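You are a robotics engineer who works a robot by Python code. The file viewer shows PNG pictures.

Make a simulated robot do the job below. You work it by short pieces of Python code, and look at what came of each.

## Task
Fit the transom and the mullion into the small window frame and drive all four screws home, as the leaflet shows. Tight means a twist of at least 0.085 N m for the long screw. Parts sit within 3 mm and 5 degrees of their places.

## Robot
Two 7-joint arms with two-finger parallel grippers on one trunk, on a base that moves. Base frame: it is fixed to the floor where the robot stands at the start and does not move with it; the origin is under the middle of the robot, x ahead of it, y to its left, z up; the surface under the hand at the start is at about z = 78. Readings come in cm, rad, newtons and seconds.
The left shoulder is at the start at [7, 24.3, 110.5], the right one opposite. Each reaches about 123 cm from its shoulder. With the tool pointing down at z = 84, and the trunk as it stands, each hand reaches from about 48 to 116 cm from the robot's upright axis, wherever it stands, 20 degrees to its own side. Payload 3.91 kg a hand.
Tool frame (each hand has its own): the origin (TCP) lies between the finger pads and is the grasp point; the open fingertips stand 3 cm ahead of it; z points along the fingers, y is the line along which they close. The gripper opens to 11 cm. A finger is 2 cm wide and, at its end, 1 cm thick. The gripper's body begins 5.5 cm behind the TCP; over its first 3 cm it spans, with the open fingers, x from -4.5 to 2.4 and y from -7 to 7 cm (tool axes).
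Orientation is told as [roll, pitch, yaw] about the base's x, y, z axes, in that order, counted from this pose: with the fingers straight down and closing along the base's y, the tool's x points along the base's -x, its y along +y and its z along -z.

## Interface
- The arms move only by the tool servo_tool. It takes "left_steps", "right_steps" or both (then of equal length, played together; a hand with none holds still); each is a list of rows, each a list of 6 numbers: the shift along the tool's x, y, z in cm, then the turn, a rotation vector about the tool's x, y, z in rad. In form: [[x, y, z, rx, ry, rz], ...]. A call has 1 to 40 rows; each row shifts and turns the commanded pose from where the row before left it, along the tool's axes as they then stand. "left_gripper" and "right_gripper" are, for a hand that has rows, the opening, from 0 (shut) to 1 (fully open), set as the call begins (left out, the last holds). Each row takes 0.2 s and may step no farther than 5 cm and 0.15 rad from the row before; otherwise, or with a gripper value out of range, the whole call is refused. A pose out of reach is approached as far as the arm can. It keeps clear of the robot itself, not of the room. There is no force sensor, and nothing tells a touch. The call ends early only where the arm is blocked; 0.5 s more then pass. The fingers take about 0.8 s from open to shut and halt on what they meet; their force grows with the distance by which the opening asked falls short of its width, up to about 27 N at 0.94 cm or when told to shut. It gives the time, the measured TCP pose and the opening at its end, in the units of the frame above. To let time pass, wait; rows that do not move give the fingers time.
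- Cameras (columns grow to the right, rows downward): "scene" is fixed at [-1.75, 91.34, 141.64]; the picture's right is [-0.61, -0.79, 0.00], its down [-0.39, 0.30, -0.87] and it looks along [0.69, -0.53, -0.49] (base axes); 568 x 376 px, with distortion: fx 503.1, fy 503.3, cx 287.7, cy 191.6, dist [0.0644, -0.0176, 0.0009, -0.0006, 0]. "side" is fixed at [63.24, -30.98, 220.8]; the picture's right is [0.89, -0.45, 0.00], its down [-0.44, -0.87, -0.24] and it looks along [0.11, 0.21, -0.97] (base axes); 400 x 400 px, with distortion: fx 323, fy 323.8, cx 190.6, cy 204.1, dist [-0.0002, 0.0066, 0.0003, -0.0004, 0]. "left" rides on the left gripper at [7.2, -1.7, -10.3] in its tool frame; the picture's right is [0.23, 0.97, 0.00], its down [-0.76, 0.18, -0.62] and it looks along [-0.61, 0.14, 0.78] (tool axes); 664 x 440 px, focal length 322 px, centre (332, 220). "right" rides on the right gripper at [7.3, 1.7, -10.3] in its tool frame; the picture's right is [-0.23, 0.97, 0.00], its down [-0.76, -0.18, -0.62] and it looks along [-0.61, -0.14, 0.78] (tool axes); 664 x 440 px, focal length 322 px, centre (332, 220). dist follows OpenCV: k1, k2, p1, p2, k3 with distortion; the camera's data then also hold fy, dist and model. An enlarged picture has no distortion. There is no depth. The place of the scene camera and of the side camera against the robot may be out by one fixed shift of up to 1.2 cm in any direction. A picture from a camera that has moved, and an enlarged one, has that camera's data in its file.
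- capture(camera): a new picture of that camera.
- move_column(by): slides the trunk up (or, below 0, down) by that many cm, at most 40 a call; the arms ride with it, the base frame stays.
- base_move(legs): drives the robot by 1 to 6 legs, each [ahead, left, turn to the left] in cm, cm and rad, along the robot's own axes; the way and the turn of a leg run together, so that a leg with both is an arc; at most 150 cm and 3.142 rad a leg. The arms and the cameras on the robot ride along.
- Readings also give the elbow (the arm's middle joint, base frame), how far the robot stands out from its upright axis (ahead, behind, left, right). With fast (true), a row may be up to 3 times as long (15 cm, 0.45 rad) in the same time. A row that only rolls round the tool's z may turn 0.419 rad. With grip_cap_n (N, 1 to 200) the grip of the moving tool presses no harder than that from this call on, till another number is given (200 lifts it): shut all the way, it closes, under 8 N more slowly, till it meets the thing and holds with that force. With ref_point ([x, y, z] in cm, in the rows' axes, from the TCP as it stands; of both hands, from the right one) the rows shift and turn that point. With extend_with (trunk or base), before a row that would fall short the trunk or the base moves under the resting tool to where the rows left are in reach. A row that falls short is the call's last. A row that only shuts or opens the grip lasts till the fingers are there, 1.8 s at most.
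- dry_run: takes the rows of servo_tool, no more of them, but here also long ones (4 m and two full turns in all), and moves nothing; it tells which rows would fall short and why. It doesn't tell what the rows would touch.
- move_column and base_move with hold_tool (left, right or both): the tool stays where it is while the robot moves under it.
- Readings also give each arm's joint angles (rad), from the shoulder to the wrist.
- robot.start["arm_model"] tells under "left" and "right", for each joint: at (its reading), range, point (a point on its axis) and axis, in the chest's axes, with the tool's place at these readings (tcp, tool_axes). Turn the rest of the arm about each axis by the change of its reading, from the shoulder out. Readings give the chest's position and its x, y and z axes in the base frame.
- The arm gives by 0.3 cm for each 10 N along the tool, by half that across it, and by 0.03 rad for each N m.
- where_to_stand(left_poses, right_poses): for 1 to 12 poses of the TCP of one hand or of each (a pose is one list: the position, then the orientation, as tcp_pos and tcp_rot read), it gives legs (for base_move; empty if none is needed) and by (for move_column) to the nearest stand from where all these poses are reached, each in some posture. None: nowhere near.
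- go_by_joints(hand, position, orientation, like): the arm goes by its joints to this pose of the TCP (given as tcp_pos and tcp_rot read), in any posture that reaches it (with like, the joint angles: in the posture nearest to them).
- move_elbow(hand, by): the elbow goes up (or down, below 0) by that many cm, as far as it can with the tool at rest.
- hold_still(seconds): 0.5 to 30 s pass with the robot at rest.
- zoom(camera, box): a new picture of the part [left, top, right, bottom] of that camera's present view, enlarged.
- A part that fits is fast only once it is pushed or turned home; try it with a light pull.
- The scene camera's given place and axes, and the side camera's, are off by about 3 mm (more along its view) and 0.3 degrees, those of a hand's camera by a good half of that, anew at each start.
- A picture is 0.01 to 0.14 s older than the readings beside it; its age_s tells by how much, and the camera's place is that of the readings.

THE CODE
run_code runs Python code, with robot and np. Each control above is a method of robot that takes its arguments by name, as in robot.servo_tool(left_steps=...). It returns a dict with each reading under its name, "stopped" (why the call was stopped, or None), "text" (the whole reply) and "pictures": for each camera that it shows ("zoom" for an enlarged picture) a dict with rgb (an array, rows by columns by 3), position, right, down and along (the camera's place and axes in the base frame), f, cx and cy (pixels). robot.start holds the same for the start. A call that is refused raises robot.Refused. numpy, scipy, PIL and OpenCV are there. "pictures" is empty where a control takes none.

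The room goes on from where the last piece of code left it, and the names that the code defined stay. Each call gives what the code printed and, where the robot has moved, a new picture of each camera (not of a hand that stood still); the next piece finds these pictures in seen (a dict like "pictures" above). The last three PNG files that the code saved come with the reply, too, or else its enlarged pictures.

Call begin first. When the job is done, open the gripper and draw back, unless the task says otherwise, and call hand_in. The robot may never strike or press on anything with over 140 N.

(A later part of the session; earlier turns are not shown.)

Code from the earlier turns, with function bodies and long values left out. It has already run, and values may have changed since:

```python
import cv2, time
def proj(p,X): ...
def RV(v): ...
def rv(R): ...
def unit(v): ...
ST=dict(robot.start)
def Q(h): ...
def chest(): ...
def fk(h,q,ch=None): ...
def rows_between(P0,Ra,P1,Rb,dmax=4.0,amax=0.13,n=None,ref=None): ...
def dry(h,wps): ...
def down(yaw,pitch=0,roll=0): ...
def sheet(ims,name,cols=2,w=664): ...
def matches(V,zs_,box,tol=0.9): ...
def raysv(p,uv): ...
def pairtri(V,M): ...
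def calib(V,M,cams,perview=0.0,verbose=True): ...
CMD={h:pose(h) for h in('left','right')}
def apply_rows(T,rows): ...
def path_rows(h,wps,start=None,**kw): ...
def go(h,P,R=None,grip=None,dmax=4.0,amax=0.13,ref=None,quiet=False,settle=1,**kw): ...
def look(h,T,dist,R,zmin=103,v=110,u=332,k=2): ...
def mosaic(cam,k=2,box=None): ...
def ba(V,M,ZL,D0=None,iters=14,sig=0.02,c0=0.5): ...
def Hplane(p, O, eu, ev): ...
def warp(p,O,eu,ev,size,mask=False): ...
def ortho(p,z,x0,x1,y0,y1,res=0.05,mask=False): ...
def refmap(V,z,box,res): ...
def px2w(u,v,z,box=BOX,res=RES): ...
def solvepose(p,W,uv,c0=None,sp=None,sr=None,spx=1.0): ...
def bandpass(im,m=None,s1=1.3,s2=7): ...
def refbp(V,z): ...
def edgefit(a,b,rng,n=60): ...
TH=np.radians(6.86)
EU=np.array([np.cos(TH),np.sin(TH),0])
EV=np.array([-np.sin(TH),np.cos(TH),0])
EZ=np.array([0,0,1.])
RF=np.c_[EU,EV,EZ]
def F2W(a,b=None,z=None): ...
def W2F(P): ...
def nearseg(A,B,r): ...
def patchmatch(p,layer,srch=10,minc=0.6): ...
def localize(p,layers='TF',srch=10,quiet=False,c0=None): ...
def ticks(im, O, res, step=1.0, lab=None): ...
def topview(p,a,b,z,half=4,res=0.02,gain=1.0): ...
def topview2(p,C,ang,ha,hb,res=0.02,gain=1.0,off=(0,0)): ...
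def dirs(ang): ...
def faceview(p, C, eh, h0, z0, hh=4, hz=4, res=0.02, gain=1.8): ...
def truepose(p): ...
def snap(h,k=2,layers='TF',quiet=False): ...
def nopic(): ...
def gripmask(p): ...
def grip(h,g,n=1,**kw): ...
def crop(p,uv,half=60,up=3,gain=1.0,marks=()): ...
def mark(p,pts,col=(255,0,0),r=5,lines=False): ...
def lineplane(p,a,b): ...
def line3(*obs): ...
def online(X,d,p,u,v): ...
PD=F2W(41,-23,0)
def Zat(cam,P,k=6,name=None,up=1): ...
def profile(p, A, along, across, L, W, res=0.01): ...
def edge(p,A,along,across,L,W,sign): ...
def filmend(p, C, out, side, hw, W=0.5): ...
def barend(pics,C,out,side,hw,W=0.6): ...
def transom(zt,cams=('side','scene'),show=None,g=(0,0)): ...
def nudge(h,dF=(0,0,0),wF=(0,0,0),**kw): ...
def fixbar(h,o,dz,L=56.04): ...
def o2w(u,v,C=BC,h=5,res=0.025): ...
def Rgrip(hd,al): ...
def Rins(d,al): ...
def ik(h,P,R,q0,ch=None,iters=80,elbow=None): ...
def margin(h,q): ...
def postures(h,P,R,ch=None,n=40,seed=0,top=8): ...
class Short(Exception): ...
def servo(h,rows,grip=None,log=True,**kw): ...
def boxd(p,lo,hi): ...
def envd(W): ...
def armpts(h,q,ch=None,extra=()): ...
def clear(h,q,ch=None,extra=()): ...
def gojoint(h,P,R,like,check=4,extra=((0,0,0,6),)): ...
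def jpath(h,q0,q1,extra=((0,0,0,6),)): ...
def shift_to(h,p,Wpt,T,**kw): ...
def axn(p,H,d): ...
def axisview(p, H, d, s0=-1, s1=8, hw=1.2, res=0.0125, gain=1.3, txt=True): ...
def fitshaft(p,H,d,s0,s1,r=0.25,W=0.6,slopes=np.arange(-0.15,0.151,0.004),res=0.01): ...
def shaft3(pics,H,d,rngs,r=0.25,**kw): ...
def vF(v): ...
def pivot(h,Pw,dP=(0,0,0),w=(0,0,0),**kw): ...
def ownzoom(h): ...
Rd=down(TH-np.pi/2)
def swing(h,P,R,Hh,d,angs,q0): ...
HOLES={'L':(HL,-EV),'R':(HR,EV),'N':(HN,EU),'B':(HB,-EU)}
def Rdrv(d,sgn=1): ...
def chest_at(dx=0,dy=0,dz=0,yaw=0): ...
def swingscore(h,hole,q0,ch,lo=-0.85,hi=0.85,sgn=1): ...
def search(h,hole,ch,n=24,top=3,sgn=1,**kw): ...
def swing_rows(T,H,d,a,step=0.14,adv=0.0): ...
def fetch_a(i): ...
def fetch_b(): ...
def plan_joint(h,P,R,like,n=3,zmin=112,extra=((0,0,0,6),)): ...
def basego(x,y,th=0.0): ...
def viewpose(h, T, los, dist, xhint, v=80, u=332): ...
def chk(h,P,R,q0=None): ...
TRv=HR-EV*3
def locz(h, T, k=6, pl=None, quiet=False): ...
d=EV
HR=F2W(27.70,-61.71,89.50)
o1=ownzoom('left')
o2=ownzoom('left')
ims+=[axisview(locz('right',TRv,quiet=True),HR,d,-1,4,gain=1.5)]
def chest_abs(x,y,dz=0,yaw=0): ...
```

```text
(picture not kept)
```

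```python
def ik_el(h,P,R,q0,ez,ch,iters=60):
    q=np.array(q0,float)
    for it in range(iters):
        p,Rt,pts,ax=fk(h,q,ch); e=np.r_[(P-p)/30,rv(R@Rt.T),(ez-pts[3][2])/30]
        if np.linalg.norm(e)<2e-4: return q
        je=np.cross(ax,pts[3]-pts)[:,2]/30; je[3:]=0
        J=np.vstack([np.cross(ax,p-pts).T/30,ax.T,je]); dq=J.T@np.linalg.solve(J@J.T+1e-3*np.eye(7),e)
        q=q+dq*min(1,0.4/np.abs(dq).max())
    return None
def wrapq(q): q=q.copy(); q[[4,6]]=(q[[4,6]]+np.pi)%(2*np.pi)-np.pi; return q
def flip(q): q=q.copy(); q[4]+=np.pi; q[5]*=-1; q[6]+=np.pi; return wrapq(q)
def scan(h,hole,ch,ezs=(112,120,128),angs=(-1.1,-.85,-.4,0,.4,.85,1.1),sgn=1):
    H,d=HOLES[hole]; P=H-d*17.5+EZ*2.1; R=Rdrv(d,sgn)
    for ez in ezs:
        q0=ik_el(h,P,R,[1.9,0.5,-1.9,1.6,-1.2,1.2,0],ez,ch)
        if q0 is None: print(ez,'none'); continue
        q0=wrapq(q0); print(h,hole,'elbow z',ez)
        for a in angs:
            Q_=RV(d*a); q=ik_el(h,H+Q_@(P-H),Q_@R,q0,ez,ch)
            if q is None: print('  ',a,'none'); continue
            print('  %5.2f'%a,q.round(2),'m %.2f flip %.2f'%(margin(h,q),margin(h,flip(q))),fk(h,q,ch)[2][3].round(0))
scan('right','R',chest_abs(10,-15),ezs=(115,))
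scan('right','R',chest_abs(10,0),ezs=(115,))
scan('left','R',chest_abs(12,-35),ezs=(120,))
scan('right','N',chest_abs(-25,0),ezs=(115,))
scan('right','B',chest_abs(12,0),ezs=(120,))
scan('left','L',chest_abs(0,0),ezs=(112,))
```

```text
right R elbow z 115
  -1.10 [ 1.84  1.14 -2.14  2.25 -2.9   0.91  3.19] m -0.19 flip 0.26 [ 42. -88. 115.]
  -0.85 [ 1.82  1.13 -2.01  2.21 -2.46  0.95  2.88] m 0.12 flip 0.31 [ 43. -87. 115.]
  -0.40 [ 1.77  1.05 -1.84  2.04 -1.85  1.19  2.51] m 0.47 flip 0.47 [ 47. -85. 115.]
   0.00 [ 1.73  0.94 -1.78  1.85 -1.5   1.48  2.34] m 0.53 flip 0.53 [ 51. -81. 115.]
   0.40 [ 1.72  0.82 -1.8   1.63 -1.23  1.76  2.25] m 0.25 flip 0.25 [ 56. -77. 115.]
   0.85 [ 1.71  0.67 -1.93  1.39 -0.95  2.04  2.19] m -0.04 flip -0.04 [ 61. -71. 115.]
   1.10 [ 1.71  0.59 -2.05  1.28 -0.78  2.2   2.16] m -0.19 flip -0.19 [ 63. -67. 115.]
right R elbow z 115
  -1.10 [ 2.13  1.36 -2.44  2.16 -2.85  0.61  3.03] m -0.02 flip 0.13 [ 30. -77. 115.]
  -0.85 [ 2.05  1.34 -2.25  2.12 -2.31  0.73  2.59] m 0.31 flip 0.31 [ 31. -77. 115.]
  -0.40 [ 1.88  1.25 -1.96  1.97 -1.76  1.12  2.22] m 0.55 flip 0.55 [ 37. -75. 115.]
   0.00 [ 1.79  1.12 -1.85  1.78 -1.5   1.48  2.09] m 0.53 flip 0.53 [ 43. -72. 115.]
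   0.40 [ 1.75  0.98 -1.85  1.56 -1.3   1.8   2.03] m 0.20 flip 0.20 [ 50. -68. 115.]
   0.85 [ 1.73  0.81 -1.97  1.33 -1.09  2.12  1.97] m -0.11 flip -0.11 [ 56. -62. 115.]
   1.10 [ 1.73  0.73 -2.1   1.21 -0.96  2.28  1.93] m -0.27 flip -0.27 [ 59. -58. 115.]
left R elbow z 120
  -1.10 [ 1.78  0.24 -2.    2.04 -2.57  1.62  0.52] m 0.29 flip 0.38 [ 72.  -2. 120.]
  -0.85 [ 1.78  0.28 -1.91  2.   -2.33  1.51  0.4 ] m 0.50 flip 0.27 [ 71.   0. 120.]
  -0.40 [ 1.77  0.32 -1.82  1.87 -1.85  1.38  0.15] m 0.63 flip 0.01 [ 71.   2. 120.]
   0.00 [ 1.77  0.31 -1.81  1.69 -1.4   1.37 -0.11] m 0.64 flip -0.03 [ 71.   2. 120.]
   0.40 [ 1.77  0.27 -1.88  1.49 -0.96  1.46 -0.35] m 0.55 flip 0.21 [ 71.  -1. 120.]
   0.85 [ 1.78  0.16 -2.07  1.26 -0.47  1.65 -0.58] m 0.35 flip 0.19 [ 72.  -6. 120.]
   1.10 [ 1.79  0.08 -2.24  1.15 -0.18  1.8  -0.7 ] m 0.20 flip -0.10 [ 72. -10. 120.]
right N elbow z 115
  -1.10 [ 1.69  0.29 -1.91  1.99 -1.61  2.35 -1.58] m -0.34 flip -0.34 [ 35. -37. 115.]
  -0.85 [ 1.68  0.37 -1.83  2.04 -1.61  2.19 -1.62] m -0.18 flip -0.18 [ 33. -41. 115.]
  -0.40 [ 1.68  0.54 -1.72  2.11 -1.59  1.84 -1.71] m 0.16 flip 0.16 [ 30. -50. 115.]
   0.00 [ 1.69  0.71 -1.7   2.16 -1.52  1.48 -1.82] m 0.36 flip 0.36 [ 25. -57. 115.]
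   0.40 [ 1.72  0.86 -1.77  2.18 -1.38  1.08 -2.  ] m 0.34 flip 0.34 [ 20. -63. 115.]
   0.85 [ 1.76  0.97 -1.94  2.16 -0.96  0.66 -2.46] m 0.35 flip 0.35 [ 15. -67. 115.]
   1.10 [ 1.78  0.99 -2.05  2.14 -0.47  0.53 -2.97] m 0.03 flip 0.19 [ 14. -68. 115.]
right B elbow z 120
  -1.10 [ 1.82  0.5  -2.21  1.41  0.09  0.82 -0.2 ] m 0.36 flip -0.19 [ 67. -48. 120.]
  -0.85 [ 1.81  0.5  -2.09  1.43 -0.38  0.82  0.18] m 0.47 flip 0.04 [ 67. -48. 120.]
  -0.40 [ 1.79  0.45 -1.95  1.43 -1.01  1.06  0.68] m 0.62 flip 0.54 [ 68. -45. 120.]
   0.00 [ 1.78  0.34 -1.9   1.4  -1.33  1.36  0.88] m 0.64 flip 0.64 [ 70. -40. 120.]
   0.40 [ 1.78  0.21 -1.92  1.34 -1.53  1.65  0.95] m 0.35 flip 0.35 [ 72. -33. 120.]
   0.85 [ 1.78  0.05 -2.06  1.25 -1.68  1.91  0.96] m 0.09 flip 0.09 [ 72. -24. 120.]
   1.10 [ 1.79 -0.04 -2.19  1.19 -1.72  2.02  0.93] m -0.01 flip -0.01 [ 72. -19. 120.]
left L elbow z 112
  -1.10 [ 1.64  0.86 -1.95  1.15 -0.92  2.31  2.07] m -0.30 flip -0.30 [ 45.  62. 112.]
  -0.85 [ 1.64  0.94 -1.82  1.28 -1.08  2.15  2.1 ] m -0.15 flip -0.15 [ 42.  65. 112.]
  -0.40 [ 1.63  1.09 -1.69  1.53 -1.32  1.85  2.15] m 0.16 flip 0.16 [ 35.  70. 112.]
   0.00 [ 1.65  1.22 -1.67  1.75 -1.55  1.54  2.22] m 0.47 flip 0.47 [ 29.  73. 112.]
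   0.40 [ 1.7   1.35 -1.75  1.95 -1.84  1.22  2.35] m 0.56 flip 0.56 [ 23.  76. 112.]
   0.85 [ 1.86  1.44 -2.03  2.11 -2.39  0.88  2.7 ] m 0.31 flip 0.40 [ 17.  77. 112.]
   1.10 [ 1.99  1.46 -2.26  2.16 -2.84  0.79  3.03] m -0.03 flip 0.31 [ 16.  77. 112.]
at 288 s; pictures: none, as the robot has not moved
```

```python
q=ik_el('left',np.array([PD[0],PD[1],81.4]),Rd,[1.9,0.5,-1.9,1.6,-1.2,1.2,2.0],118,chest()); print(q,flip(q))
wps=[([84,-10,106],down(TH+np.pi/2)),([88,4,104],down(TH+np.pi)),([PD[0],PD[1],102],Rd),([PD[0],PD[1],81.4],Rd)]
print(dry('left',wps))
wps2=[([84,-10,106],down(TH+np.pi/2)),([88,4,104],down(TH)),([PD[0],PD[1],102],Rd),([PD[0],PD[1],81.4],Rd)]
print(dry('left',wps2))
zd1=Zat('scene',F2W(41,-29,79),5); zd2=Zat('side',F2W(41,-29,79),6)
sheet([topview2(z_,F2W(41,-18.7,79.2),TH-np.pi/2,11.5,3,res=0.03,off=(10,0)) for z_ in(zd1,zd2)],'a.png',w=200)
```

```text
[ 1.863  0.976 -2.195  1.554 -1.387  1.197  2.184] [ 1.863  0.976 -2.195  1.554  1.755 -1.197 -0.958]
every row is in reach
left hand would fall short: row 4, 5, 6 (row 4: joint 7 at its end (1 is at the shoulder); short by 1.0 cm and 0.175 rad; another posture of the arm reaches the last pose; with extend_with the robot looks for a place from which the rows are in reach)
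at 288 s; pictures: scene, side, a.png
```

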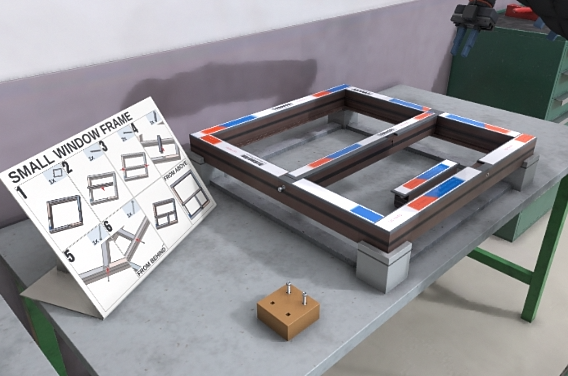

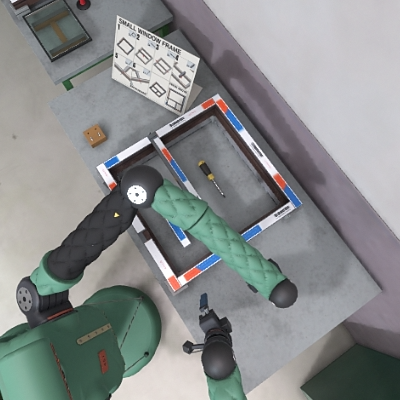

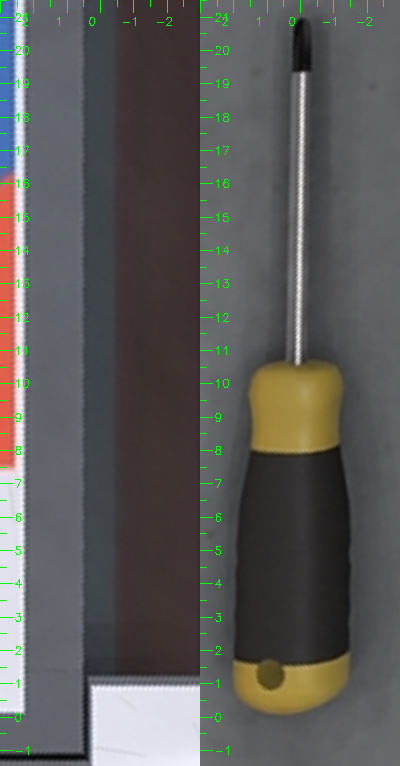

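```python
GD=F2W(41.17,-23.1,81.4); Rd2=down(TH-np.pi/2-0.012)
for w in wps[:2]: go('left',*w,grip=0.55,quiet=True)
go('left',GD+EZ*20,Rd2); print(ST['left_elbow'],{k:round(float(v),1) for k,v in clear('left',ik('left',GD,Rd2,Q('left'))).items()})
go('left',GD+EZ*8,Rd2,dmax=2.5,settle=3); p=snap('left'); off=truepose(p)[0]-CMD['left'][0]
go('left',GD+EZ*3-off,Rd2,dmax=1.5,settle=3); p=snap('left'); print(truepose(p)[0]-GD); nopic()
```

```text
left at [ 92.3   12.26 101.34] err [ 0.152 -0.079 -0.06 ] [-0.002 -0.     0.003] w 6.0 q [ 2.11  0.99 -2.14  1.57 -1.29  1.46  2.17]
[45.59, 32.27, 125.03] {'table': 8.8, 'frame': 4.4, 'jig': 17.9, 'leaf': 23.0, 'wall': 28.8, 'arm': 46.3}
left at [92.22 12.14 89.36] err [ 0.072 -0.199 -0.04 ] [-0.004 -0.     0.001] w 6.0 q [ 1.95  1.   -2.13  1.59 -1.37  1.33  2.19]
loc left [16, 0] inl 13 med px 0.16 d [-0.01  0.1  -0.01 -0.14 -0.06  0.1 ] sd [0.033 0.035 0.024]
 true-cmd [ 0.058 -0.166  0.03 ] [-0.58 -0.13 -0.05]
left at [92.05 12.36 84.43] err [-0.04  -0.145  0.06 ] [-0.002 -0.     0.001] w 6.0 q [ 1.88  1.   -2.13  1.58 -1.4   1.26  2.19]
loc left [10, 0] inl 8 med px 0.33 d [ 0.    0.07  0.01 -0.07 -0.06  0.13] sd [0.031 0.034 0.029]
 true-cmd [ 0.048 -0.144  0.043] [-0.38 -0.06  0.07]
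[-0.01   0.022  3.013]
at 301 s; pictures: scene, left, side, n.png
```

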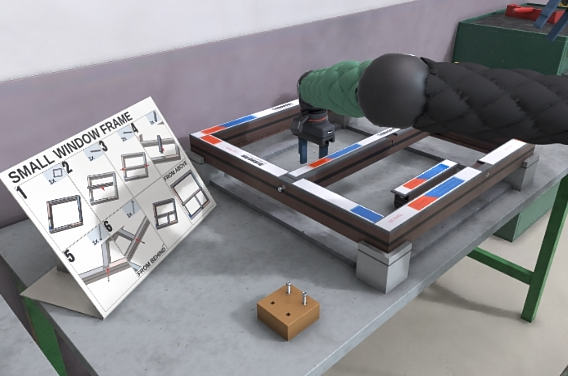

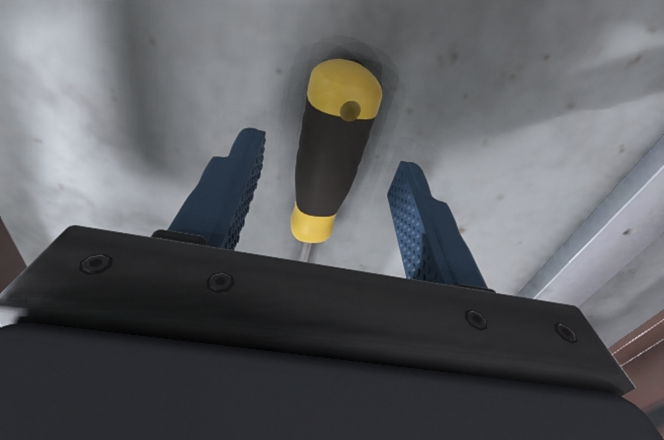

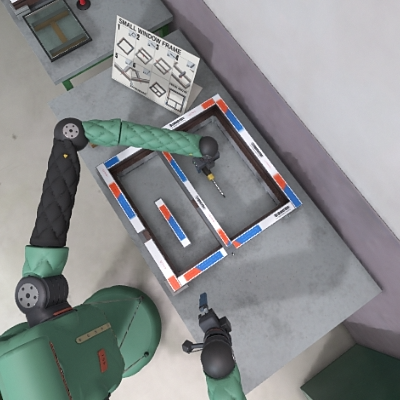

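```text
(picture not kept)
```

```python
nudge('left',(0,0,-3.12),dmax=0.7,settle=2)
grip('left',0); grip('left',0,2)
nudge('left',(0,0,4),dmax=1); nudge('left',(0,0,14),dmax=2.5,settle=4)
pl=snap('left'); P,R=truepose(pl)
dT=unit([-1,0,0.035]); tipT=np.array([-16.35,0,2.55]); tg=P+R@tipT; dg=R@dT
a1=Zat('scene',tg-dg*4,6); a2=Zat('side',tg-dg*4,6)
sheet([axisview(a,tg,dg,-1,11,res=0.0125) for a in(a1,a2)],'a.png',cols=1,w=960)
```

```text
left at [91.97 12.34 81.15] err [-0.12  -0.165 -0.1  ] [-0.004 -0.     0.001] w 6.0 q [ 1.84  1.   -2.14  1.58 -1.42  1.23  2.19]
left grip 3.27
left grip 3.27
left at [92.03 12.27 85.27] err [-0.06  -0.235  0.02 ] [ 0.001 -0.004  0.   ] w 3.27 q [ 1.88  1.01 -2.12  1.59 -1.41  1.28  2.2 ]
left at [92.02 12.28 99.27] err [-0.07  -0.225  0.02 ] [ 0.001 -0.004  0.   ] w 3.27 q [ 2.04  1.01 -2.08  1.59 -1.34  1.46  2.18]
loc left [21, 6] inl 24 med px 0.22 d [ 0.   -0.05  0.05  0.08 -0.11  0.06] sd [0.037 0.038 0.017]
 true-cmd [-0.02  -0.117  0.048] [ 0.05 -0.26 -0.04]
at 308 s; pictures: scene, left, side, a.png
```

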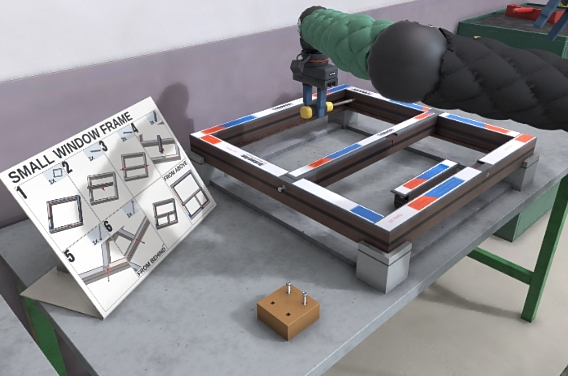

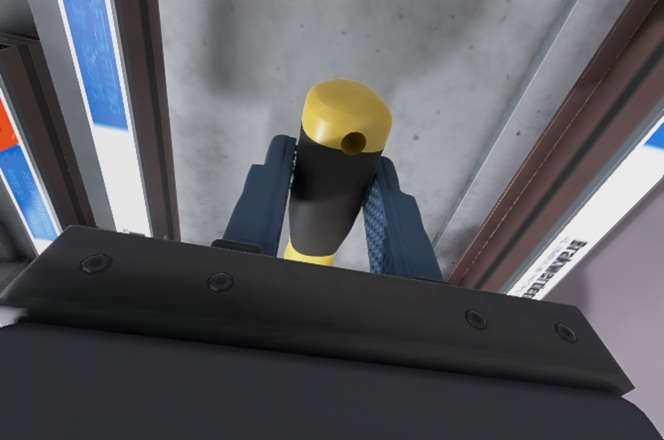

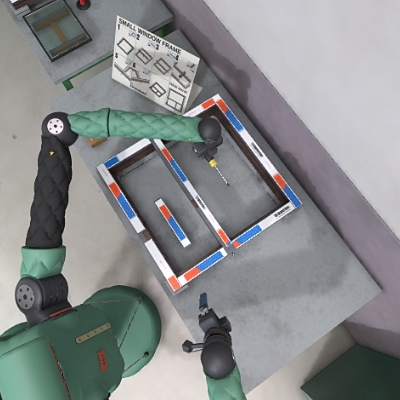

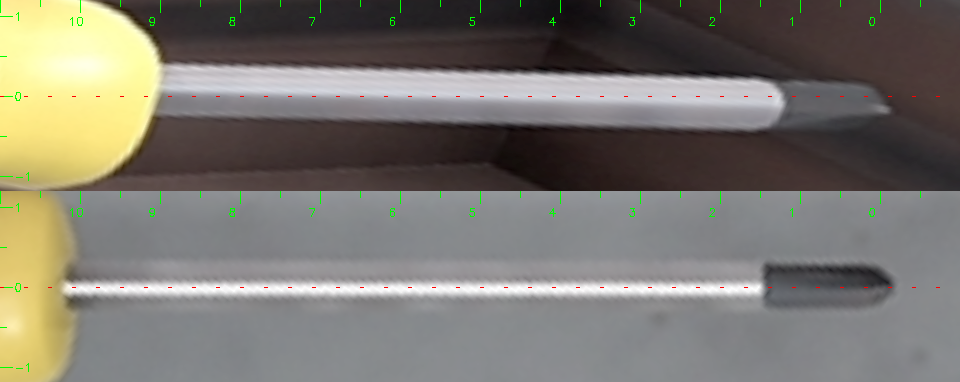

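```python
def manual(p,H,d,s0,o0,s1,o1):
    n=axn(p,H,d); return (p,proj(p,H-d*s0+n*o0),proj(p,H-d*s1+n*o1))
o1,b_=fitshaft(a1,tg,dg,1.6,8.8,r=0.31); print(b_)
X,e=line3(o1,manual(a2,tg,dg,0,0.03,9,0.03)); e*=np.sign(e@dg); tw=online(X,e,a2,*proj(a2,tg+dg*0.15))
DT={'left':(R.T@(tw-P),R.T@e)}; print(DT)
def drvpose(h,H,d,s,phi,off=(0,0,0)):
    # tool pose with the tip s out from H on the axis d, swung by phi (clockwise seen along d) from upright
    t,e=DT[h]
    def fr(a,b): b=unit(b-a*(a@b)); return np.c_[a,b,np.cross(a,b)]
    R=RV(d*phi)@fr(d,-EZ)@fr(e,np.array([0,0,1.])).T
    return H-d*s+np.array(off)-R@t,R
T0=drvpose('left',HR,EV,4.3,0)
wps=[([88,4,106],down(TH+np.pi)),([84,-18,108],down(TH+np.pi/2)),(T0[0]+EZ*15,T0[1]),T0]
print(dry('left',wps)); print(chk('left',*T0,q0=[1.77,0.31,-1.81,1.69,-1.4,1.37,-0.11]))
for a in(-0.85,0.85): chk('left',*drvpose('left',HR,EV,1.5,a),q0=[1.77,0.31,-1.81,1.69,-1.4,1.37,-0.11])
nopic()
```

```text
(np.float32(0.22679713), np.float64(-0.004999999999999449), np.float64(0.026000000000000162))
{'left': (array([-16.462,   0.082,   2.75 ]), array([-0.998,  0.009,  0.068]))}
every row is in reach
[ 86. -48.  91.] [ 1.76  0.22 -1.83  1.56 -1.39  1.43 -0.15] el [ 70.  -3. 120.] {'table': 9.5, 'frame': 17.7, 'jig': 23.2, 'leaf': 57.5, 'wall': 41.9, 'arm': 9.3}
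[ 1.764  0.217 -1.829  1.564 -1.387  1.426 -0.153]
[ 84. -46.  91.] [ 1.94  0.17 -2.1   1.92 -2.19  1.38  0.49] el [ 68.  -5. 128.] {'table': 5.1, 'frame': 14.0, 'jig': 16.2, 'leaf': 63.6, 'wall': 43.6, 'arm': 1.1}
[ 87. -45.  91.] [ 1.58  0.17 -1.75  1.16 -0.76  1.87 -0.45] el [ 71.  -6. 110.] {'table': 5.2, 'frame': 9.7, 'jig': 21.9, 'leaf': 54.7, 'wall': 28.9, 'arm': 19.5}
at 308 s; pictures: scene, side, n.png
```

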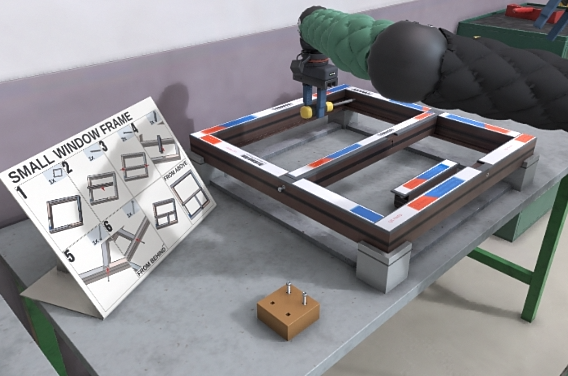

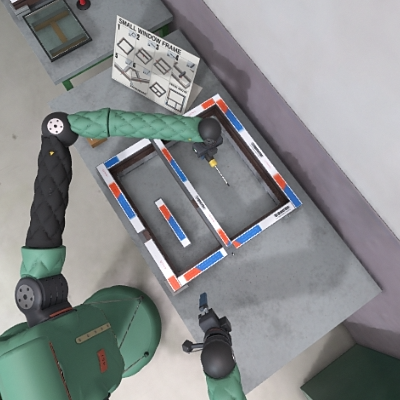

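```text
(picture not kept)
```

```python
XD=[(0,y,z,1.5) for y in(-2.3,2.3) for z in(-3,0,2)]+[(x,0,1.7,1.8) for x in(-5,-2,3)]
XO=[(0,y,z,1.5) for y in(-6.2,6.2) for z in(-3.5,-1,2)]
def densearm(h,q,ch,extra):
    W,r=armpts(h,q,ch,extra); pts=fk(h,q,ch)[2]; t=np.linspace(0,1,16)[:,None]
    return np.vstack([W,pts[3]*(1-t)+pts[5]*t]),np.r_[r,7-2.5*t[:,0]]
def findview(ho,hw,qs,T,d,ch=None,n=400,seed=1,elev=(8,40),off=(8,40),dist=(24,45),side=None,top=4,extra=XD,q0=None,xo=XO):
    # side: horizontal unit vector, square to d, from the target toward the camera
    ch=ch or chest(); rng=np.random.default_rng(seed); A=[densearm(hw,q,ch,extra) for q in qs]; WA=np.vstack([a[0] for a in A]); rA=np.concatenate([a[1] for a in A]); out=[]
    q0=Q(ho) if q0 is None else q0
    pix=[(u,v) for u in(70,150,240,330,420,510,590) for v in(55,90)]+[(330,150),(330,200),(70,160),(590,150)]
    for i in range(n):
        el=np.radians(rng.uniform(*elev)); of=np.radians(rng.uniform(*off)); D_=rng.uniform(*dist)
        c=(side*np.cos(el)+EZ*np.sin(el))*np.cos(of)-d*np.sin(of); u,v=pix[rng.integers(len(pix))]
        t=np.linspace(0.1,1,14)[:,None]; ls=(np.linalg.norm((T+c*D_*t)[:,None]-WA[None],axis=2)-rA[None]).min()
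        if ls<1.0: continue
        P,R=viewpose(ho,T,-c,D_,rng.normal(size=3),v=v,u=u)
        if R[2,2]>-0.2: continue
        q=ik(ho,P,R,q0,ch,iters=25)
        if q is None or margin(ho,q)<0.12: continue
        W,r=densearm(ho,q,ch,xo); ca=(np.linalg.norm(W[:,None]-WA[None],axis=2)-r[:,None]-rA[None]).min(); ce=min((x-r).min() for x in envd(W).values())
        out.append((min(ca,ce*1.5,9)+min(ls,3)*0.3-D_*0.08+min(margin(ho,q),0.3)*3,P,R,q,dict(arm=ca,env=ce,los=ls,dist=D_,el=np.degrees(el),off=np.degrees(of),u=u,v=v)))
    out.sort(key=lambda a:-a[0])
    for o in out[:top]: print(o[1].round(0),o[3].round(2),{k:round(float(v),1) for k,v in o[4].items()})
    return out
A0,A1=-0.65,1.03
qs=[ik_el('left',*drvpose('left',HR,EV,s,a),[1.77,0.31,-1.81,1.69,-1.4,1.37,-0.11],ez,chest()) for a in(A0,-0.2,0.4,A1) for s,ez in((0.3,118),(3,128))]
t0=time.time(); vw=findview('right','left',qs,HR-EV*1.3,EV,side=-EU,n=1500); print(time.time()-t0,len(vw))
```

```text
Traceback (most recent call last):
  File "code77", line 9, in findview
    ch=ch or chest(); rng=np.random.default_rng(seed); A=[densearm(hw,q,ch,extra) for q in qs]; WA=np.vstack([a[0] for a in A]); rA=np.concatenate([a[1] for a in A]); out=[]
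                                                          ~~~~~~~~^^^^^^^^^^^^^^^
  File "code77", line 5, in densearm
    W,r=armpts(h,q,ch,extra); pts=fk(h,q,ch)[2]; t=np.linspace(0,1,16)[:,None]
        ~~~~~~^^^^^^^^^^^^^^
  File "code44", line 23, in armpts
    P,R,pts,_=fk(h,q,ch); s=1 if h=='right' else -1
              ~~^^^^^^^^
  File "code7", line 23, in fk
    Ri=RV(a*(q[i]-m['at'][i])); t=R@(p-Ri@p)+t; R=R@Ri
             ~^^^
TypeError: 'NoneType' object is not subscriptable
at 308 s; pictures: none, as the robot has not moved
```

```python
qs=[ik_el('left',*drvpose('left',HR,EV,s,a),[1.77,0.31,-1.81,1.69,-1.4,1.37,-0.11],ez,chest()) for a in(A0,-0.2,0.4,A1) for s,ez in((0.3,116),(3,125))]
print([None if q is None else round(float(margin('left',q)),2) for q in qs]); qs=[q for q in qs if q is not None]
t0=time.time(); vw=findview('right','left',qs,HR-EV*1.3,EV,side=-EU,n=1500); print(time.time()-t0,len(vw))
```

```text
[0.47, 0.58, 0.51, 0.61, 0.41, 0.49, 0.13, -0.02]
[ 62. -48.  90.] [ 1.48  1.21 -1.82  2.34 -0.64  0.37 -1.77] {'arm': 4.5, 'env': 6.6, 'los': 1.2, 'dist': 36.8, 'el': 21.3, 'off': 39.8, 'u': 590.0, 'v': 55.0}
[ 72. -42.  90.] [ 2.07  0.51 -2.25  2.36 -2.3   1.22 -0.83] {'arm': 2.5, 'env': 5.4, 'los': 8.3, 'dist': 25.7, 'el': 8.6, 'off': 15.3, 'u': 590.0, 'v': 150.0}
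[ 67. -39.  85.] [ 1.77  0.86 -2.26  2.28 -1.24 -0.17 -1.25] {'arm': 2.4, 'env': 1.1, 'los': 4.6, 'dist': 27.4, 'el': 13.0, 'off': 29.4, 'u': 590.0, 'v': 90.0}
[ 69. -36.  86.] [ 0.98  0.92 -1.36  2.31 -2.64  0.35 -0.04] {'arm': 1.4, 'env': 1.7, 'los': 5.6, 'dist': 25.8, 'el': 14.9, 'off': 25.0, 'u': 510.0, 'v': 90.0}
14.436170101165771 220
at 308 s; pictures: none, as the robot has not moved
```

```python
A0,A1=-0.62,1.05
qs=[ik_el('left',*drvpose('left',HR,EV,s,a),[1.77,0.31,-1.81,1.69,-1.4,1.37,-0.11],ez,chest()) for a in(A0,-0.2,0.4,A1) for s,ez in((0.3,116),(3,123))]; qs=[q for q in qs if q is not None]
t0=time.time(); vw=findview('right','left',qs,HR-EV*1.3,EV,side=-EU,n=5000,dist=(30,55),elev=(2,35),off=(5,50),top=8,seed=2,xo=[(0,y,z,1.5) for y in(-6.2,6.2) for z in(-3.5,-1,2)]); print(time.time()-t0,len(vw))
```

```text
[ 67. -43.  91.] [ 1.56  1.09 -1.92  2.34 -2.18  0.02 -1.77] {'arm': 4.8, 'env': 5.4, 'los': 4.7, 'dist': 34.7, 'el': 3.3, 'off': 33.5, 'u': 330.0, 'v': 200.0}
[ 64. -53.  92.] [ 1.79  1.29 -2.03  2.38 -1.05  0.41 -1.84] {'arm': 5.2, 'env': 6.5, 'los': 1.3, 'dist': 41.5, 'el': 21.7, 'off': 39.3, 'u': 510.0, 'v': 90.0}
[ 62. -48.  87.] [ 1.64  1.17 -2.05  2.39 -1.19  0.18 -1.47] {'arm': 6.3, 'env': 2.4, 'los': 3.3, 'dist': 36.6, 'el': 14.3, 'off': 35.0, 'u': 590.0, 'v': 55.0}
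[ 61. -51.  95.] [ 1.69  1.23 -1.9   2.32 -0.55  0.66 -1.9 ] {'arm': 4.0, 'env': 11.4, 'los': 1.3, 'dist': 40.7, 'el': 30.3, 'off': 39.2, 'u': 590.0, 'v': 150.0}
[ 63. -59.  96.] [ 2.09  1.24 -2.08  2.38 -1.28  0.97 -1.94] {'arm': 4.4, 'env': 12.1, 'los': 1.3, 'dist': 45.7, 'el': 28.0, 'off': 38.4, 'u': 590.0, 'v': 150.0}
[ 61. -49.  96.] [ 1.69  1.23 -1.9   2.37 -0.54  0.49 -1.58] {'arm': 3.6, 'env': 14.1, 'los': 2.0, 'dist': 39.1, 'el': 33.6, 'off': 37.9, 'u': 590.0, 'v': 90.0}
[ 65. -42.  88.] [ 1.9   0.88 -2.15  2.39 -1.99  0.48 -0.75] {'arm': 2.6, 'env': 3.2, 'los': 6.4, 'dist': 30.6, 'el': 18.7, 'off': 21.6, 'u': 590.0, 'v': 150.0}
[ 65. -52.  88.] [ 1.78  1.16 -2.06  2.31 -1.15  0.54 -1.98] {'arm': 4.1, 'env': 2.1, 'los': 2.0, 'dist': 38.0, 'el': 15.3, 'off': 39.5, 'u': 590.0, 'v': 150.0}
51.461846590042114 157
at 308 s; pictures: none, as the robot has not moved
```

```python
A0,A1=-0.8,0.88
for b_ in((2,-52,0,-0.15),(0,-45,0,-0.35)):
    ch=chest_abs(*b_)
    qs=[ik_el('left',*drvpose('left',HR,EV,s,a),[1.77,0.31,-1.81,1.69,-1.4,1.37,-0.11],ez,ch) for a in(A0,-0.3,0.3,A1) for s,ez in((0.3,118),(3,125))]; qs=[q for q in qs if q is not None]
    print(b_,[round(float(margin('left',q)),2) for q in qs]); print(qs[0].round(2),qs[-2].round(2))
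    vw=findview('right','left',qs,HR-EV*1.3,EV,ch=ch,side=-EU,n=2500,dist=(30,52),elev=(4,35),off=(8,40),top=5,seed=2,q0=[1.9,0.7,-2,2.1,-1.6,0.8,-1.8])
```

```text
(2, -52, 0, -0.15) [0.49, 0.4, 0.62, 0.48, 0.43, 0.42, 0.12, 0.1]
[ 1.79  0.76 -1.97  2.03 -2.36  1.39  0.15] [ 1.76  0.5  -2.1   1.19 -0.63  1.88 -0.75]
[ 55. -45.  95.] [ 1.92  0.14 -1.91  2.35 -2.34  1.53 -0.59] {'arm': 9.1, 'env': 7.9, 'los': 8.8, 'dist': 43.1, 'el': 9.6, 'off': 9.9, 'u': 510.0, 'v': 90.0}
[ 50. -40.  95.] [ 2.08  0.19 -1.96  2.33 -2.02  0.78 -2.56] {'arm': 9.0, 'env': 8.0, 'los': 5.8, 'dist': 44.7, 'el': 14.8, 'off': 23.2, 'u': 70.0, 'v': 160.0}
[ 53. -45.  92.] [ 1.93  0.42 -2.06  2.35 -2.37  0.47 -2.58] {'arm': 8.8, 'env': 9.5, 'los': 3.2, 'dist': 44.0, 'el': 5.7, 'off': 34.1, 'u': 70.0, 'v': 160.0}
[ 58. -43.  93.] [ 1.82  0.1  -1.93  2.29 -2.52  1.67 -0.54] {'arm': 8.1, 'env': 6.5, 'los': 8.8, 'dist': 38.9, 'el': 5.3, 'off': 8.0, 'u': 510.0, 'v': 55.0}
[ 57. -44.  94.] [ 1.62  0.5  -1.79  2.34 -2.63  0.72 -1.22] {'arm': 8.5, 'env': 7.8, 'los': 6.1, 'dist': 43.6, 'el': 8.1, 'off': 22.7, 'u': 330.0, 'v': 200.0}
(0, -45, 0, -0.35) [0.47, 0.34, 0.59, 0.42, 0.44, 0.36, 0.17, 0.08]
[ 1.82  0.88 -2.01  2.04 -2.34  1.45  0.22] [ 1.78  0.66 -2.12  1.25 -0.61  1.84 -0.68]
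[ 55. -45.  92.] [ 1.92  0.16 -1.91  2.25 -2.13  1.19 -0.76] {'arm': 8.8, 'env': 7.3, 'los': 8.7, 'dist': 41.6, 'el': 10.7, 'off': 10.7, 'u': 590.0, 'v': 150.0}
[ 55. -45.  95.] [ 1.91  0.13 -1.9   2.32 -2.41  1.38 -0.73] {'arm': 9.7, 'env': 7.9, 'los': 8.8, 'dist': 43.1, 'el': 9.6, 'off': 9.9, 'u': 510.0, 'v': 90.0}
[ 51. -41.  95.] [ 1.61  0.39 -1.7   2.31 -2.25  0.7   0.14] {'arm': 8.8, 'env': 9.1, 'los': 4.8, 'dist': 43.0, 'el': 23.7, 'off': 13.4, 'u': 590.0, 'v': 55.0}
[ 54. -47.  91.] [ 1.31  0.56 -1.59  2.3  -2.42  0.52 -0.29] {'arm': 8.8, 'env': 6.3, 'los': 5.9, 'dist': 44.5, 'el': 15.3, 'off': 22.6, 'u': 510.0, 'v': 90.0}
[ 56. -51.  90.] [ 1.76  0.38 -1.89  2.31 -2.41  1.05 -0.65] {'arm': 8.7, 'env': 5.8, 'los': 7.0, 'dist': 42.8, 'el': 9.7, 'off': 19.2, 'u': 590.0, 'v': 55.0}
at 308 s; pictures: none, as the robot has not moved
```

```python
nudge('left',(0,0,7),dmax=2.5)
go('left',[86,4,107],down(TH+np.pi),quiet=True); go('left',[86,-14,108],down(TH+np.pi/2+0.15))
basego(2,-52,-0.15)
def obs(h,T,d,side,el,of,dist,u=332,v=200,xh=-EZ):
    el,of=np.radians([el,of]); c=(side*np.cos(el)+EZ*np.sin(el))*np.cos(of)-d*np.sin(of); return viewpose(h,T,-c,dist,xh,v=v,u=u)
TS=HR-EV*1.3
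OA=obs('right',TS,EV,-EU,11,22,43); OB=obs('right',TS,EV,-EU,50,15,48,v=150,xh=-EU)
T0=drvpose('left',HR,EV,4.3,0)
chk('left',*T0); print(dry('left',[(T0[0]+EZ*15,T0[1]),T0]))
chk('right',*OB); chk('right',*OA); print(dry('right',[OB,OA,OB]))
```

```text
left at [ 92.19  12.38 106.24] err [ 0.1   -0.125 -0.01 ] [ 0.001 -0.002  0.   ] w 3.27 q [ 2.12  1.   -2.06  1.55 -1.29  1.55  2.16]
left at [ 86.04 -14.03 107.88] err [ 0.04 -0.03 -0.12] [0.    0.003 0.001] w 3.27 q [ 1.98  0.8  -1.79  1.8  -1.28  1.58 -0.33]
base [0.69, -51.78, -0.146] [1.67, -51.64, 110.21] [ 79.35 -41.63 107.9 ] [ 54.78 -66.57 115.92]
[ 86. -48.  91.] [ 1.79  0.61 -1.89  1.61 -1.42  1.44 -0.36] el [ 60.  -8. 119.] {'table': 9.5, 'frame': 17.5, 'jig': 23.2, 'leaf': 65.0, 'wall': 41.9, 'arm': 28.0}
every row is in reach
[ 64. -42. 117.] [ 2.15  0.33 -1.75  1.88 -1.11  0.94 -1.9 ] el [ 46. -97. 138.] {'table': 32.9, 'frame': 25.3, 'jig': 27.8, 'leaf': 89.8, 'wall': 66.6, 'arm': 3.7}
[ 58. -44.  95.] [ 2.    0.32 -2.01  2.3  -2.4   0.83 -1.42] el [ 50. -97. 131.] {'table': 13.5, 'frame': 6.2, 'jig': 7.4, 'leaf': 88.3, 'wall': 71.2, 'arm': 16.9}
every row is in reach
at 317 s; pictures: scene, right, left, side
```

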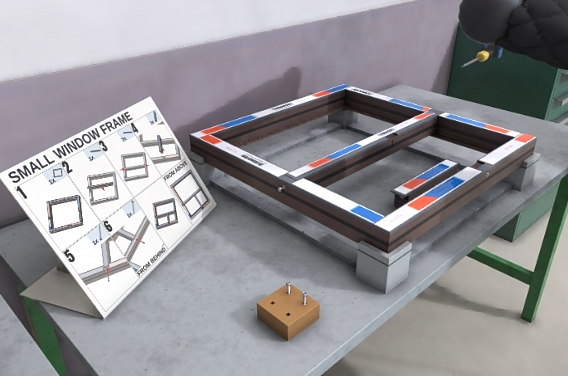

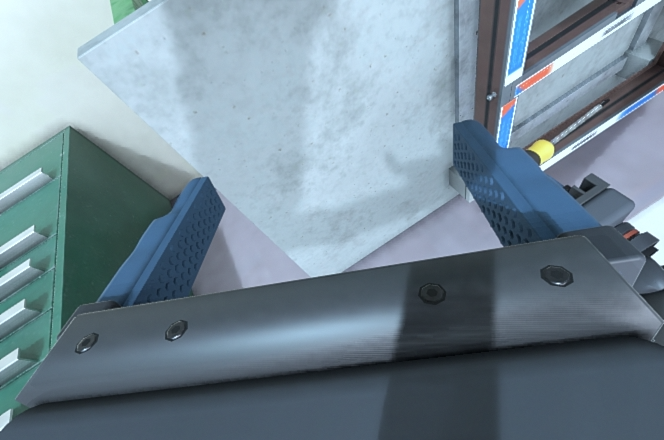

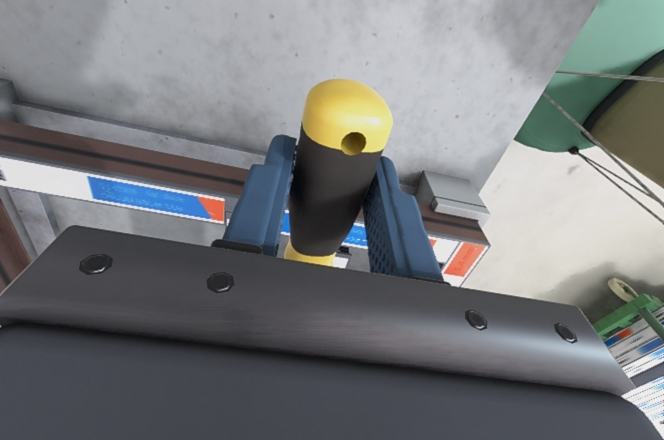

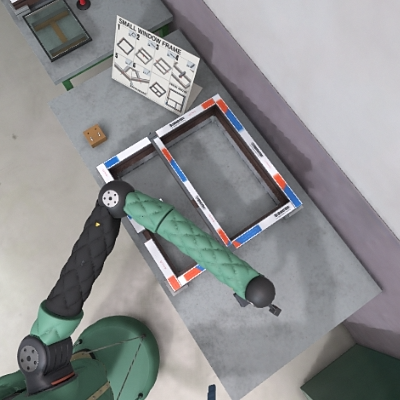

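```python
go('left',T0[0]+EZ*15,T0[1],dmax=3,quiet=True); go('left',*T0,dmax=2.5,settle=2)
go('right',OA[0]-EV*8+EZ*5,OA[1],dmax=3,quiet=True); go('right',*OA,dmax=2,settle=3)
plo=snap('right')
def stroke_rows(h,H,d,seq,off=(0,0,0),step=0.12,dstep=0.3):
    # seq: list of (s,phi); the first is where the hand now is (roughly)
    rows=[]; T=CMD[h]
    for (s0,p0),(s1,p1) in zip(seq[:-1],seq[1:]):
        n=int(max(1,np.ceil(abs(p1-p0)/step-1e-6),np.ceil(abs(s1-s0)/dstep-1e-6)))
        for i in range(1,n+1):
            ph=p0+(p1-p0)*i/n; o=off(ph) if callable(off) else off
            T1=drvpose(h,H,d,s0+(s1-s0)*i/n,ph,o); rows+=rows_between(*T,*T1,dmax=4.9,amax=0.149); T=T1
    return rows
Z6=[[0.]*6]
ims=[]; cur=(4.3,0); TESTS=[]
for ph in(0,-0.8,0,0.88,0,-0.8):
    servo('left',stroke_rows('left',HR,EV,[cur,(2.6,ph)])+Z6*3); cur=(2.6,ph)
    pl=snap('left',quiet=True); P,R=truepose(pl); tp=P+R@DT['left'][0]
    b1=locz('right',TS-EV*2,quiet=True); o1,f1=fitshaft(b1,HR,EV,4.2,6.5,r=0.31)
    print(ph,'own',vF(tp-(HR-EV*2.6)),pl['nin'],'obs',np.round(f1,3),Q('left').round(2),ST['left_elbow'])
    ims.append(axisview(b1,HR,EV,-0.5,7,gain=1.3)); ims.append(axisview(Zat('side',TS,6),HR,EV,-0.5,7,gain=1.3))
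sheet(ims,'a.png',cols=2,w=600)
```

```text
left at [ 85.7  -48.25  91.13] err [-0.126  0.121 -0.002] [ 0.003 -0.     0.   ] w 3.27 q [ 1.79  0.63 -1.87  1.64 -1.44  1.45 -0.34]
right at [ 57.52 -43.96  95.13] err [-0.087 -0.303  0.01 ] [-0.004  0.    -0.001] w 10.99 q [ 1.91  0.36 -1.91  2.33 -2.38  0.93 -1.52]
loc right [99, 8] inl 99 med px 0.21 d [ 0.02  0.05  0.11  0.13 -0.13 -0.04] sd [0.012 0.01  0.006]
 true-cmd [-0.099 -0.29  -0.014] [-0.32 -0.02  0.02]
0 own [-0.169 -0.068  0.034] 46 obs [ 0.097  0.055 -0.002] [ 1.8   0.65 -1.88  1.66 -1.44  1.45 -0.34] [59.15, -5.55, 119.43]
-0.8 own [-0.104 -0.034 -0.021] 24 obs [ 0.127  0.01  -0.006] [ 1.87  0.68 -2.05  2.   -2.31  1.35  0.22] [57.98, -4.06, 121.74]
0 own [-0.165 -0.131  0.061] 48 obs [ 0.095  0.09  -0.002] [ 1.82  0.65 -1.91  1.66 -1.42  1.43 -0.35] [59.35, -5.37, 119.84]
0.88 own [-0.089 -0.073  0.131] 9 obs [ 0.109  0.125 -0.002] [ 1.64  0.49 -1.85  1.16 -0.76  1.97 -0.63] [63.38, -13.34, 113.12]
0 own [-0.048 -0.102 -0.051] 49 obs [0.098 0.015 0.002] [ 1.86  0.64 -1.96  1.66 -1.39  1.4  -0.36] [59.27, -5.89, 121.66]
-0.8 own [-0.126  0.022 -0.01 ] 28 obs [ 0.126  0.035 -0.002] [ 1.93  0.65 -2.12  2.   -2.28  1.31  0.25] [58.06, -4.81, 123.92]
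at 340 s; pictures: scene, right, left, side, a.png
```

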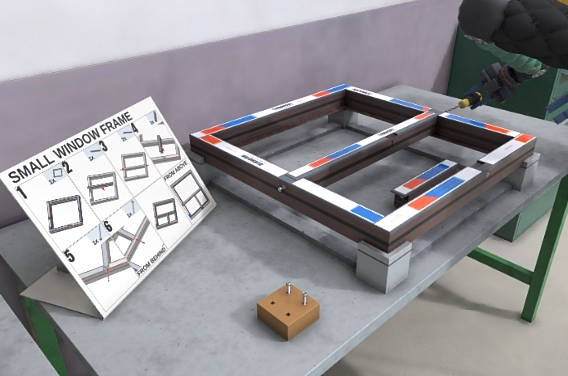

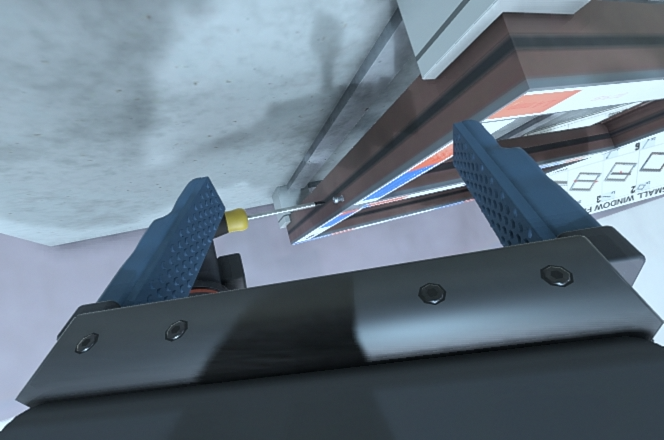

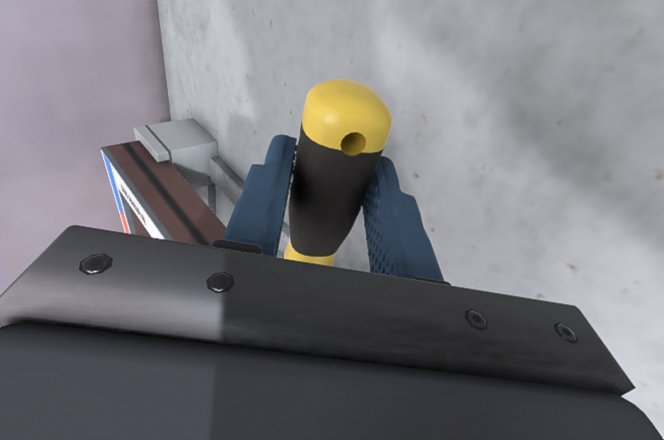

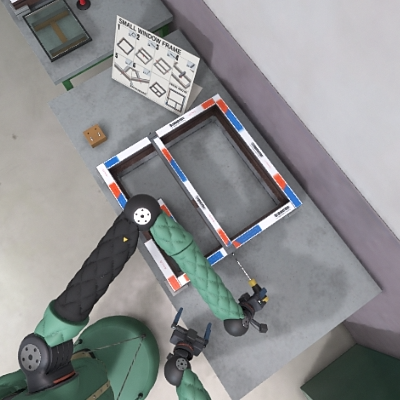

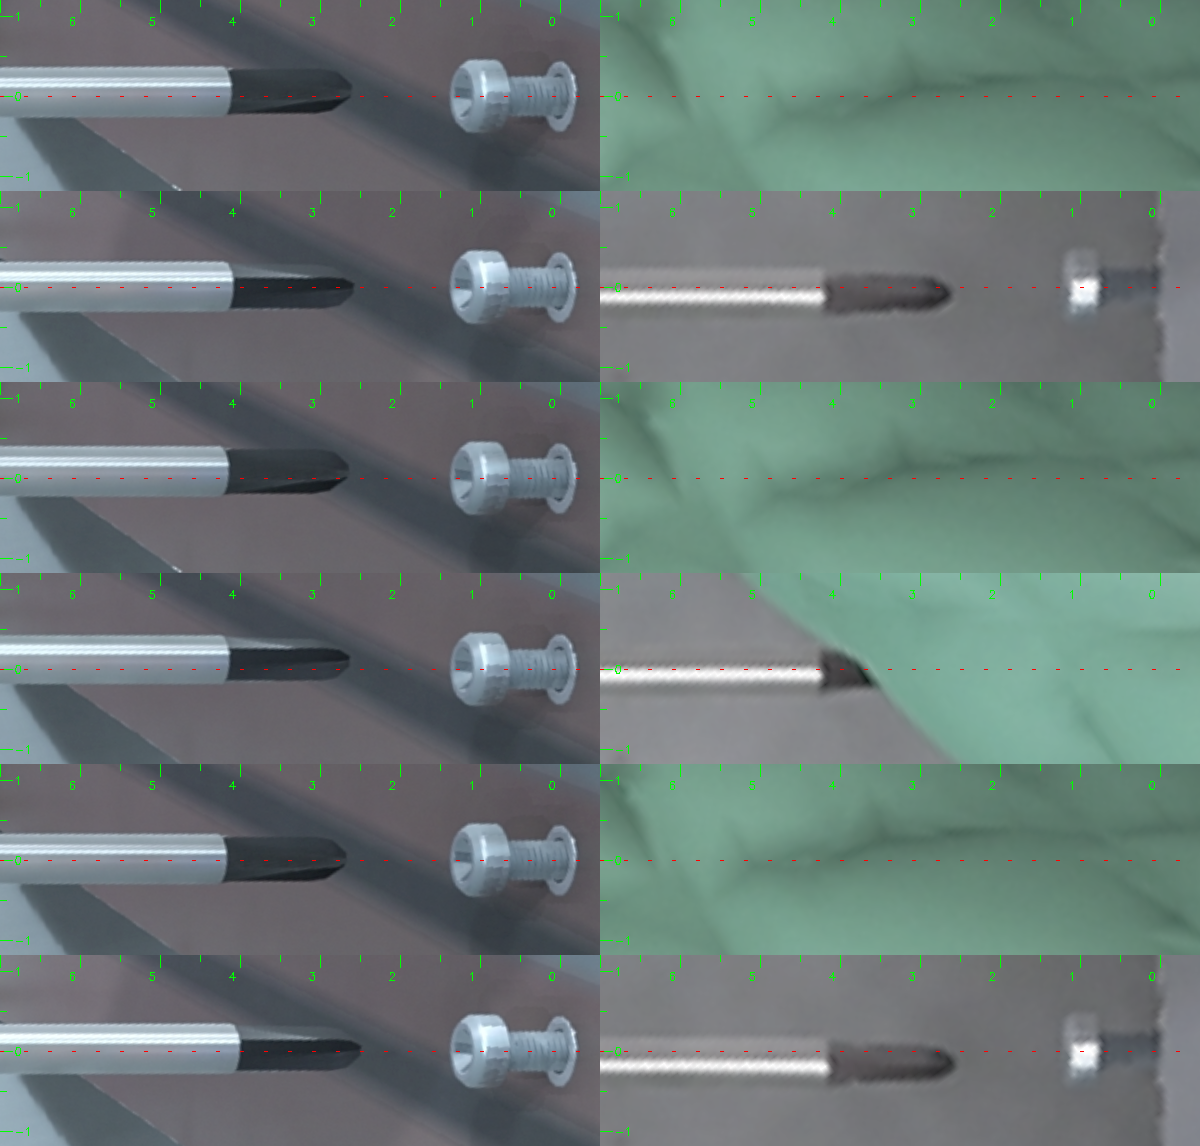

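```python
OFF=RF@np.array([0.16,0,-0.04]); ims=[]
def av(h,H,d,s1=3.2,res=0.007,**kw): return axisview(locz(h,H-d*1.3,quiet=True),H,d,-0.4,s1,hw=0.7,res=res,gain=1.3)
for s in(1.4,1.1,0.9,0.75):
    servo('left',stroke_rows('left',HR,EV,[cur,(s,-0.8)],OFF,dstep=0.2)+Z6*2); cur=(s,-0.8)
    ims+=[av('right',HR,EV),axisview(Zat('side',TS,6),HR,EV,-0.4,3.2,hw=0.7,res=0.007)]
sheet(ims,'a.png',cols=2,w=514)
```

```text
at 344 s; pictures: scene, left, side, a.png
```

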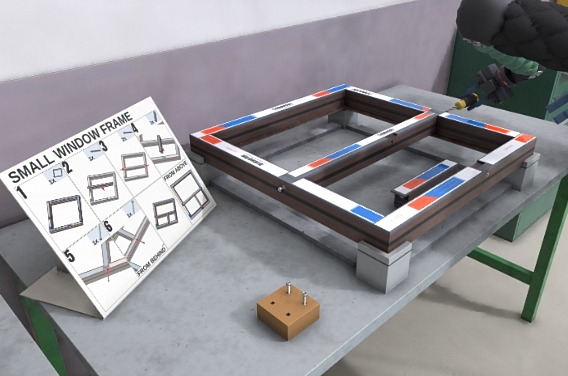

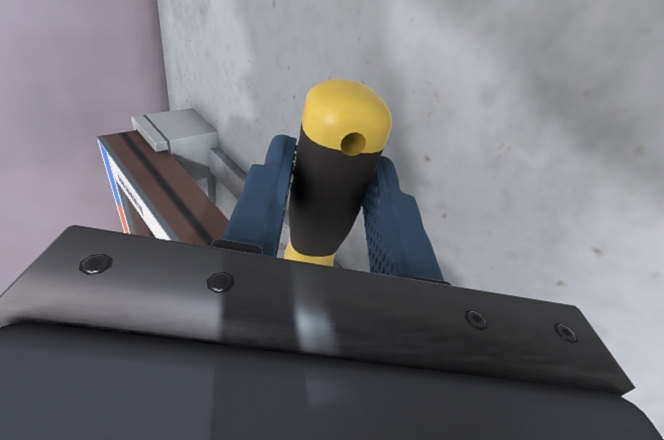

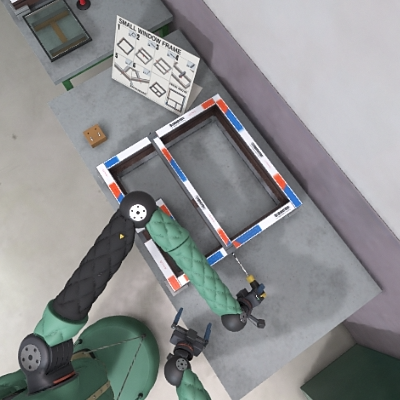

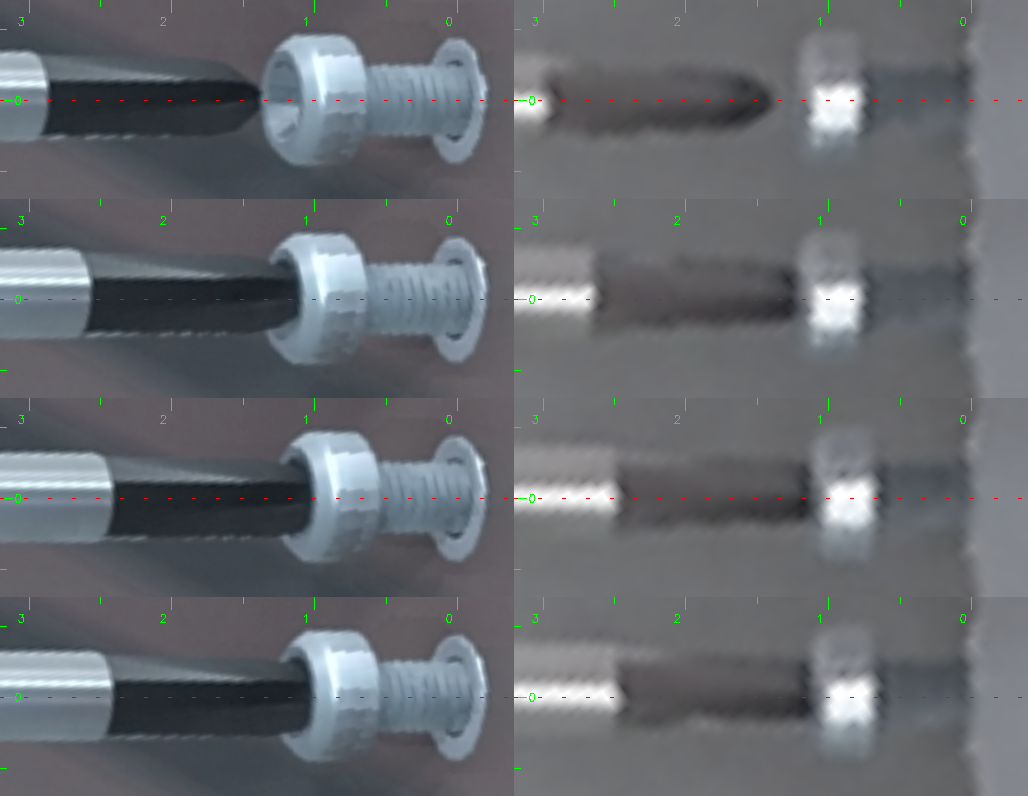

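```python
ims=[]
for s,ph in((0.72,-0.4),(0.7,0.0),(0.68,0.45),(0.66,0.88),(1.7,0.88)):
    servo('left',stroke_rows('left',HR,EV,[cur,(s,ph)],OFF,dstep=0.3,step=0.1)+Z6*2); cur=(s,ph)
    ims+=[av('right',HR,EV)]
servo('left',stroke_rows('left',HR,EV,[cur,(1.7,-0.8)],OFF)+Z6*2); cur=(1.7,-0.8); ims+=[av('right',HR,EV)]
sheet(ims,'a.png',cols=2,w=514)
```

```text
at 355 s; pictures: scene, left, side, a.png
```

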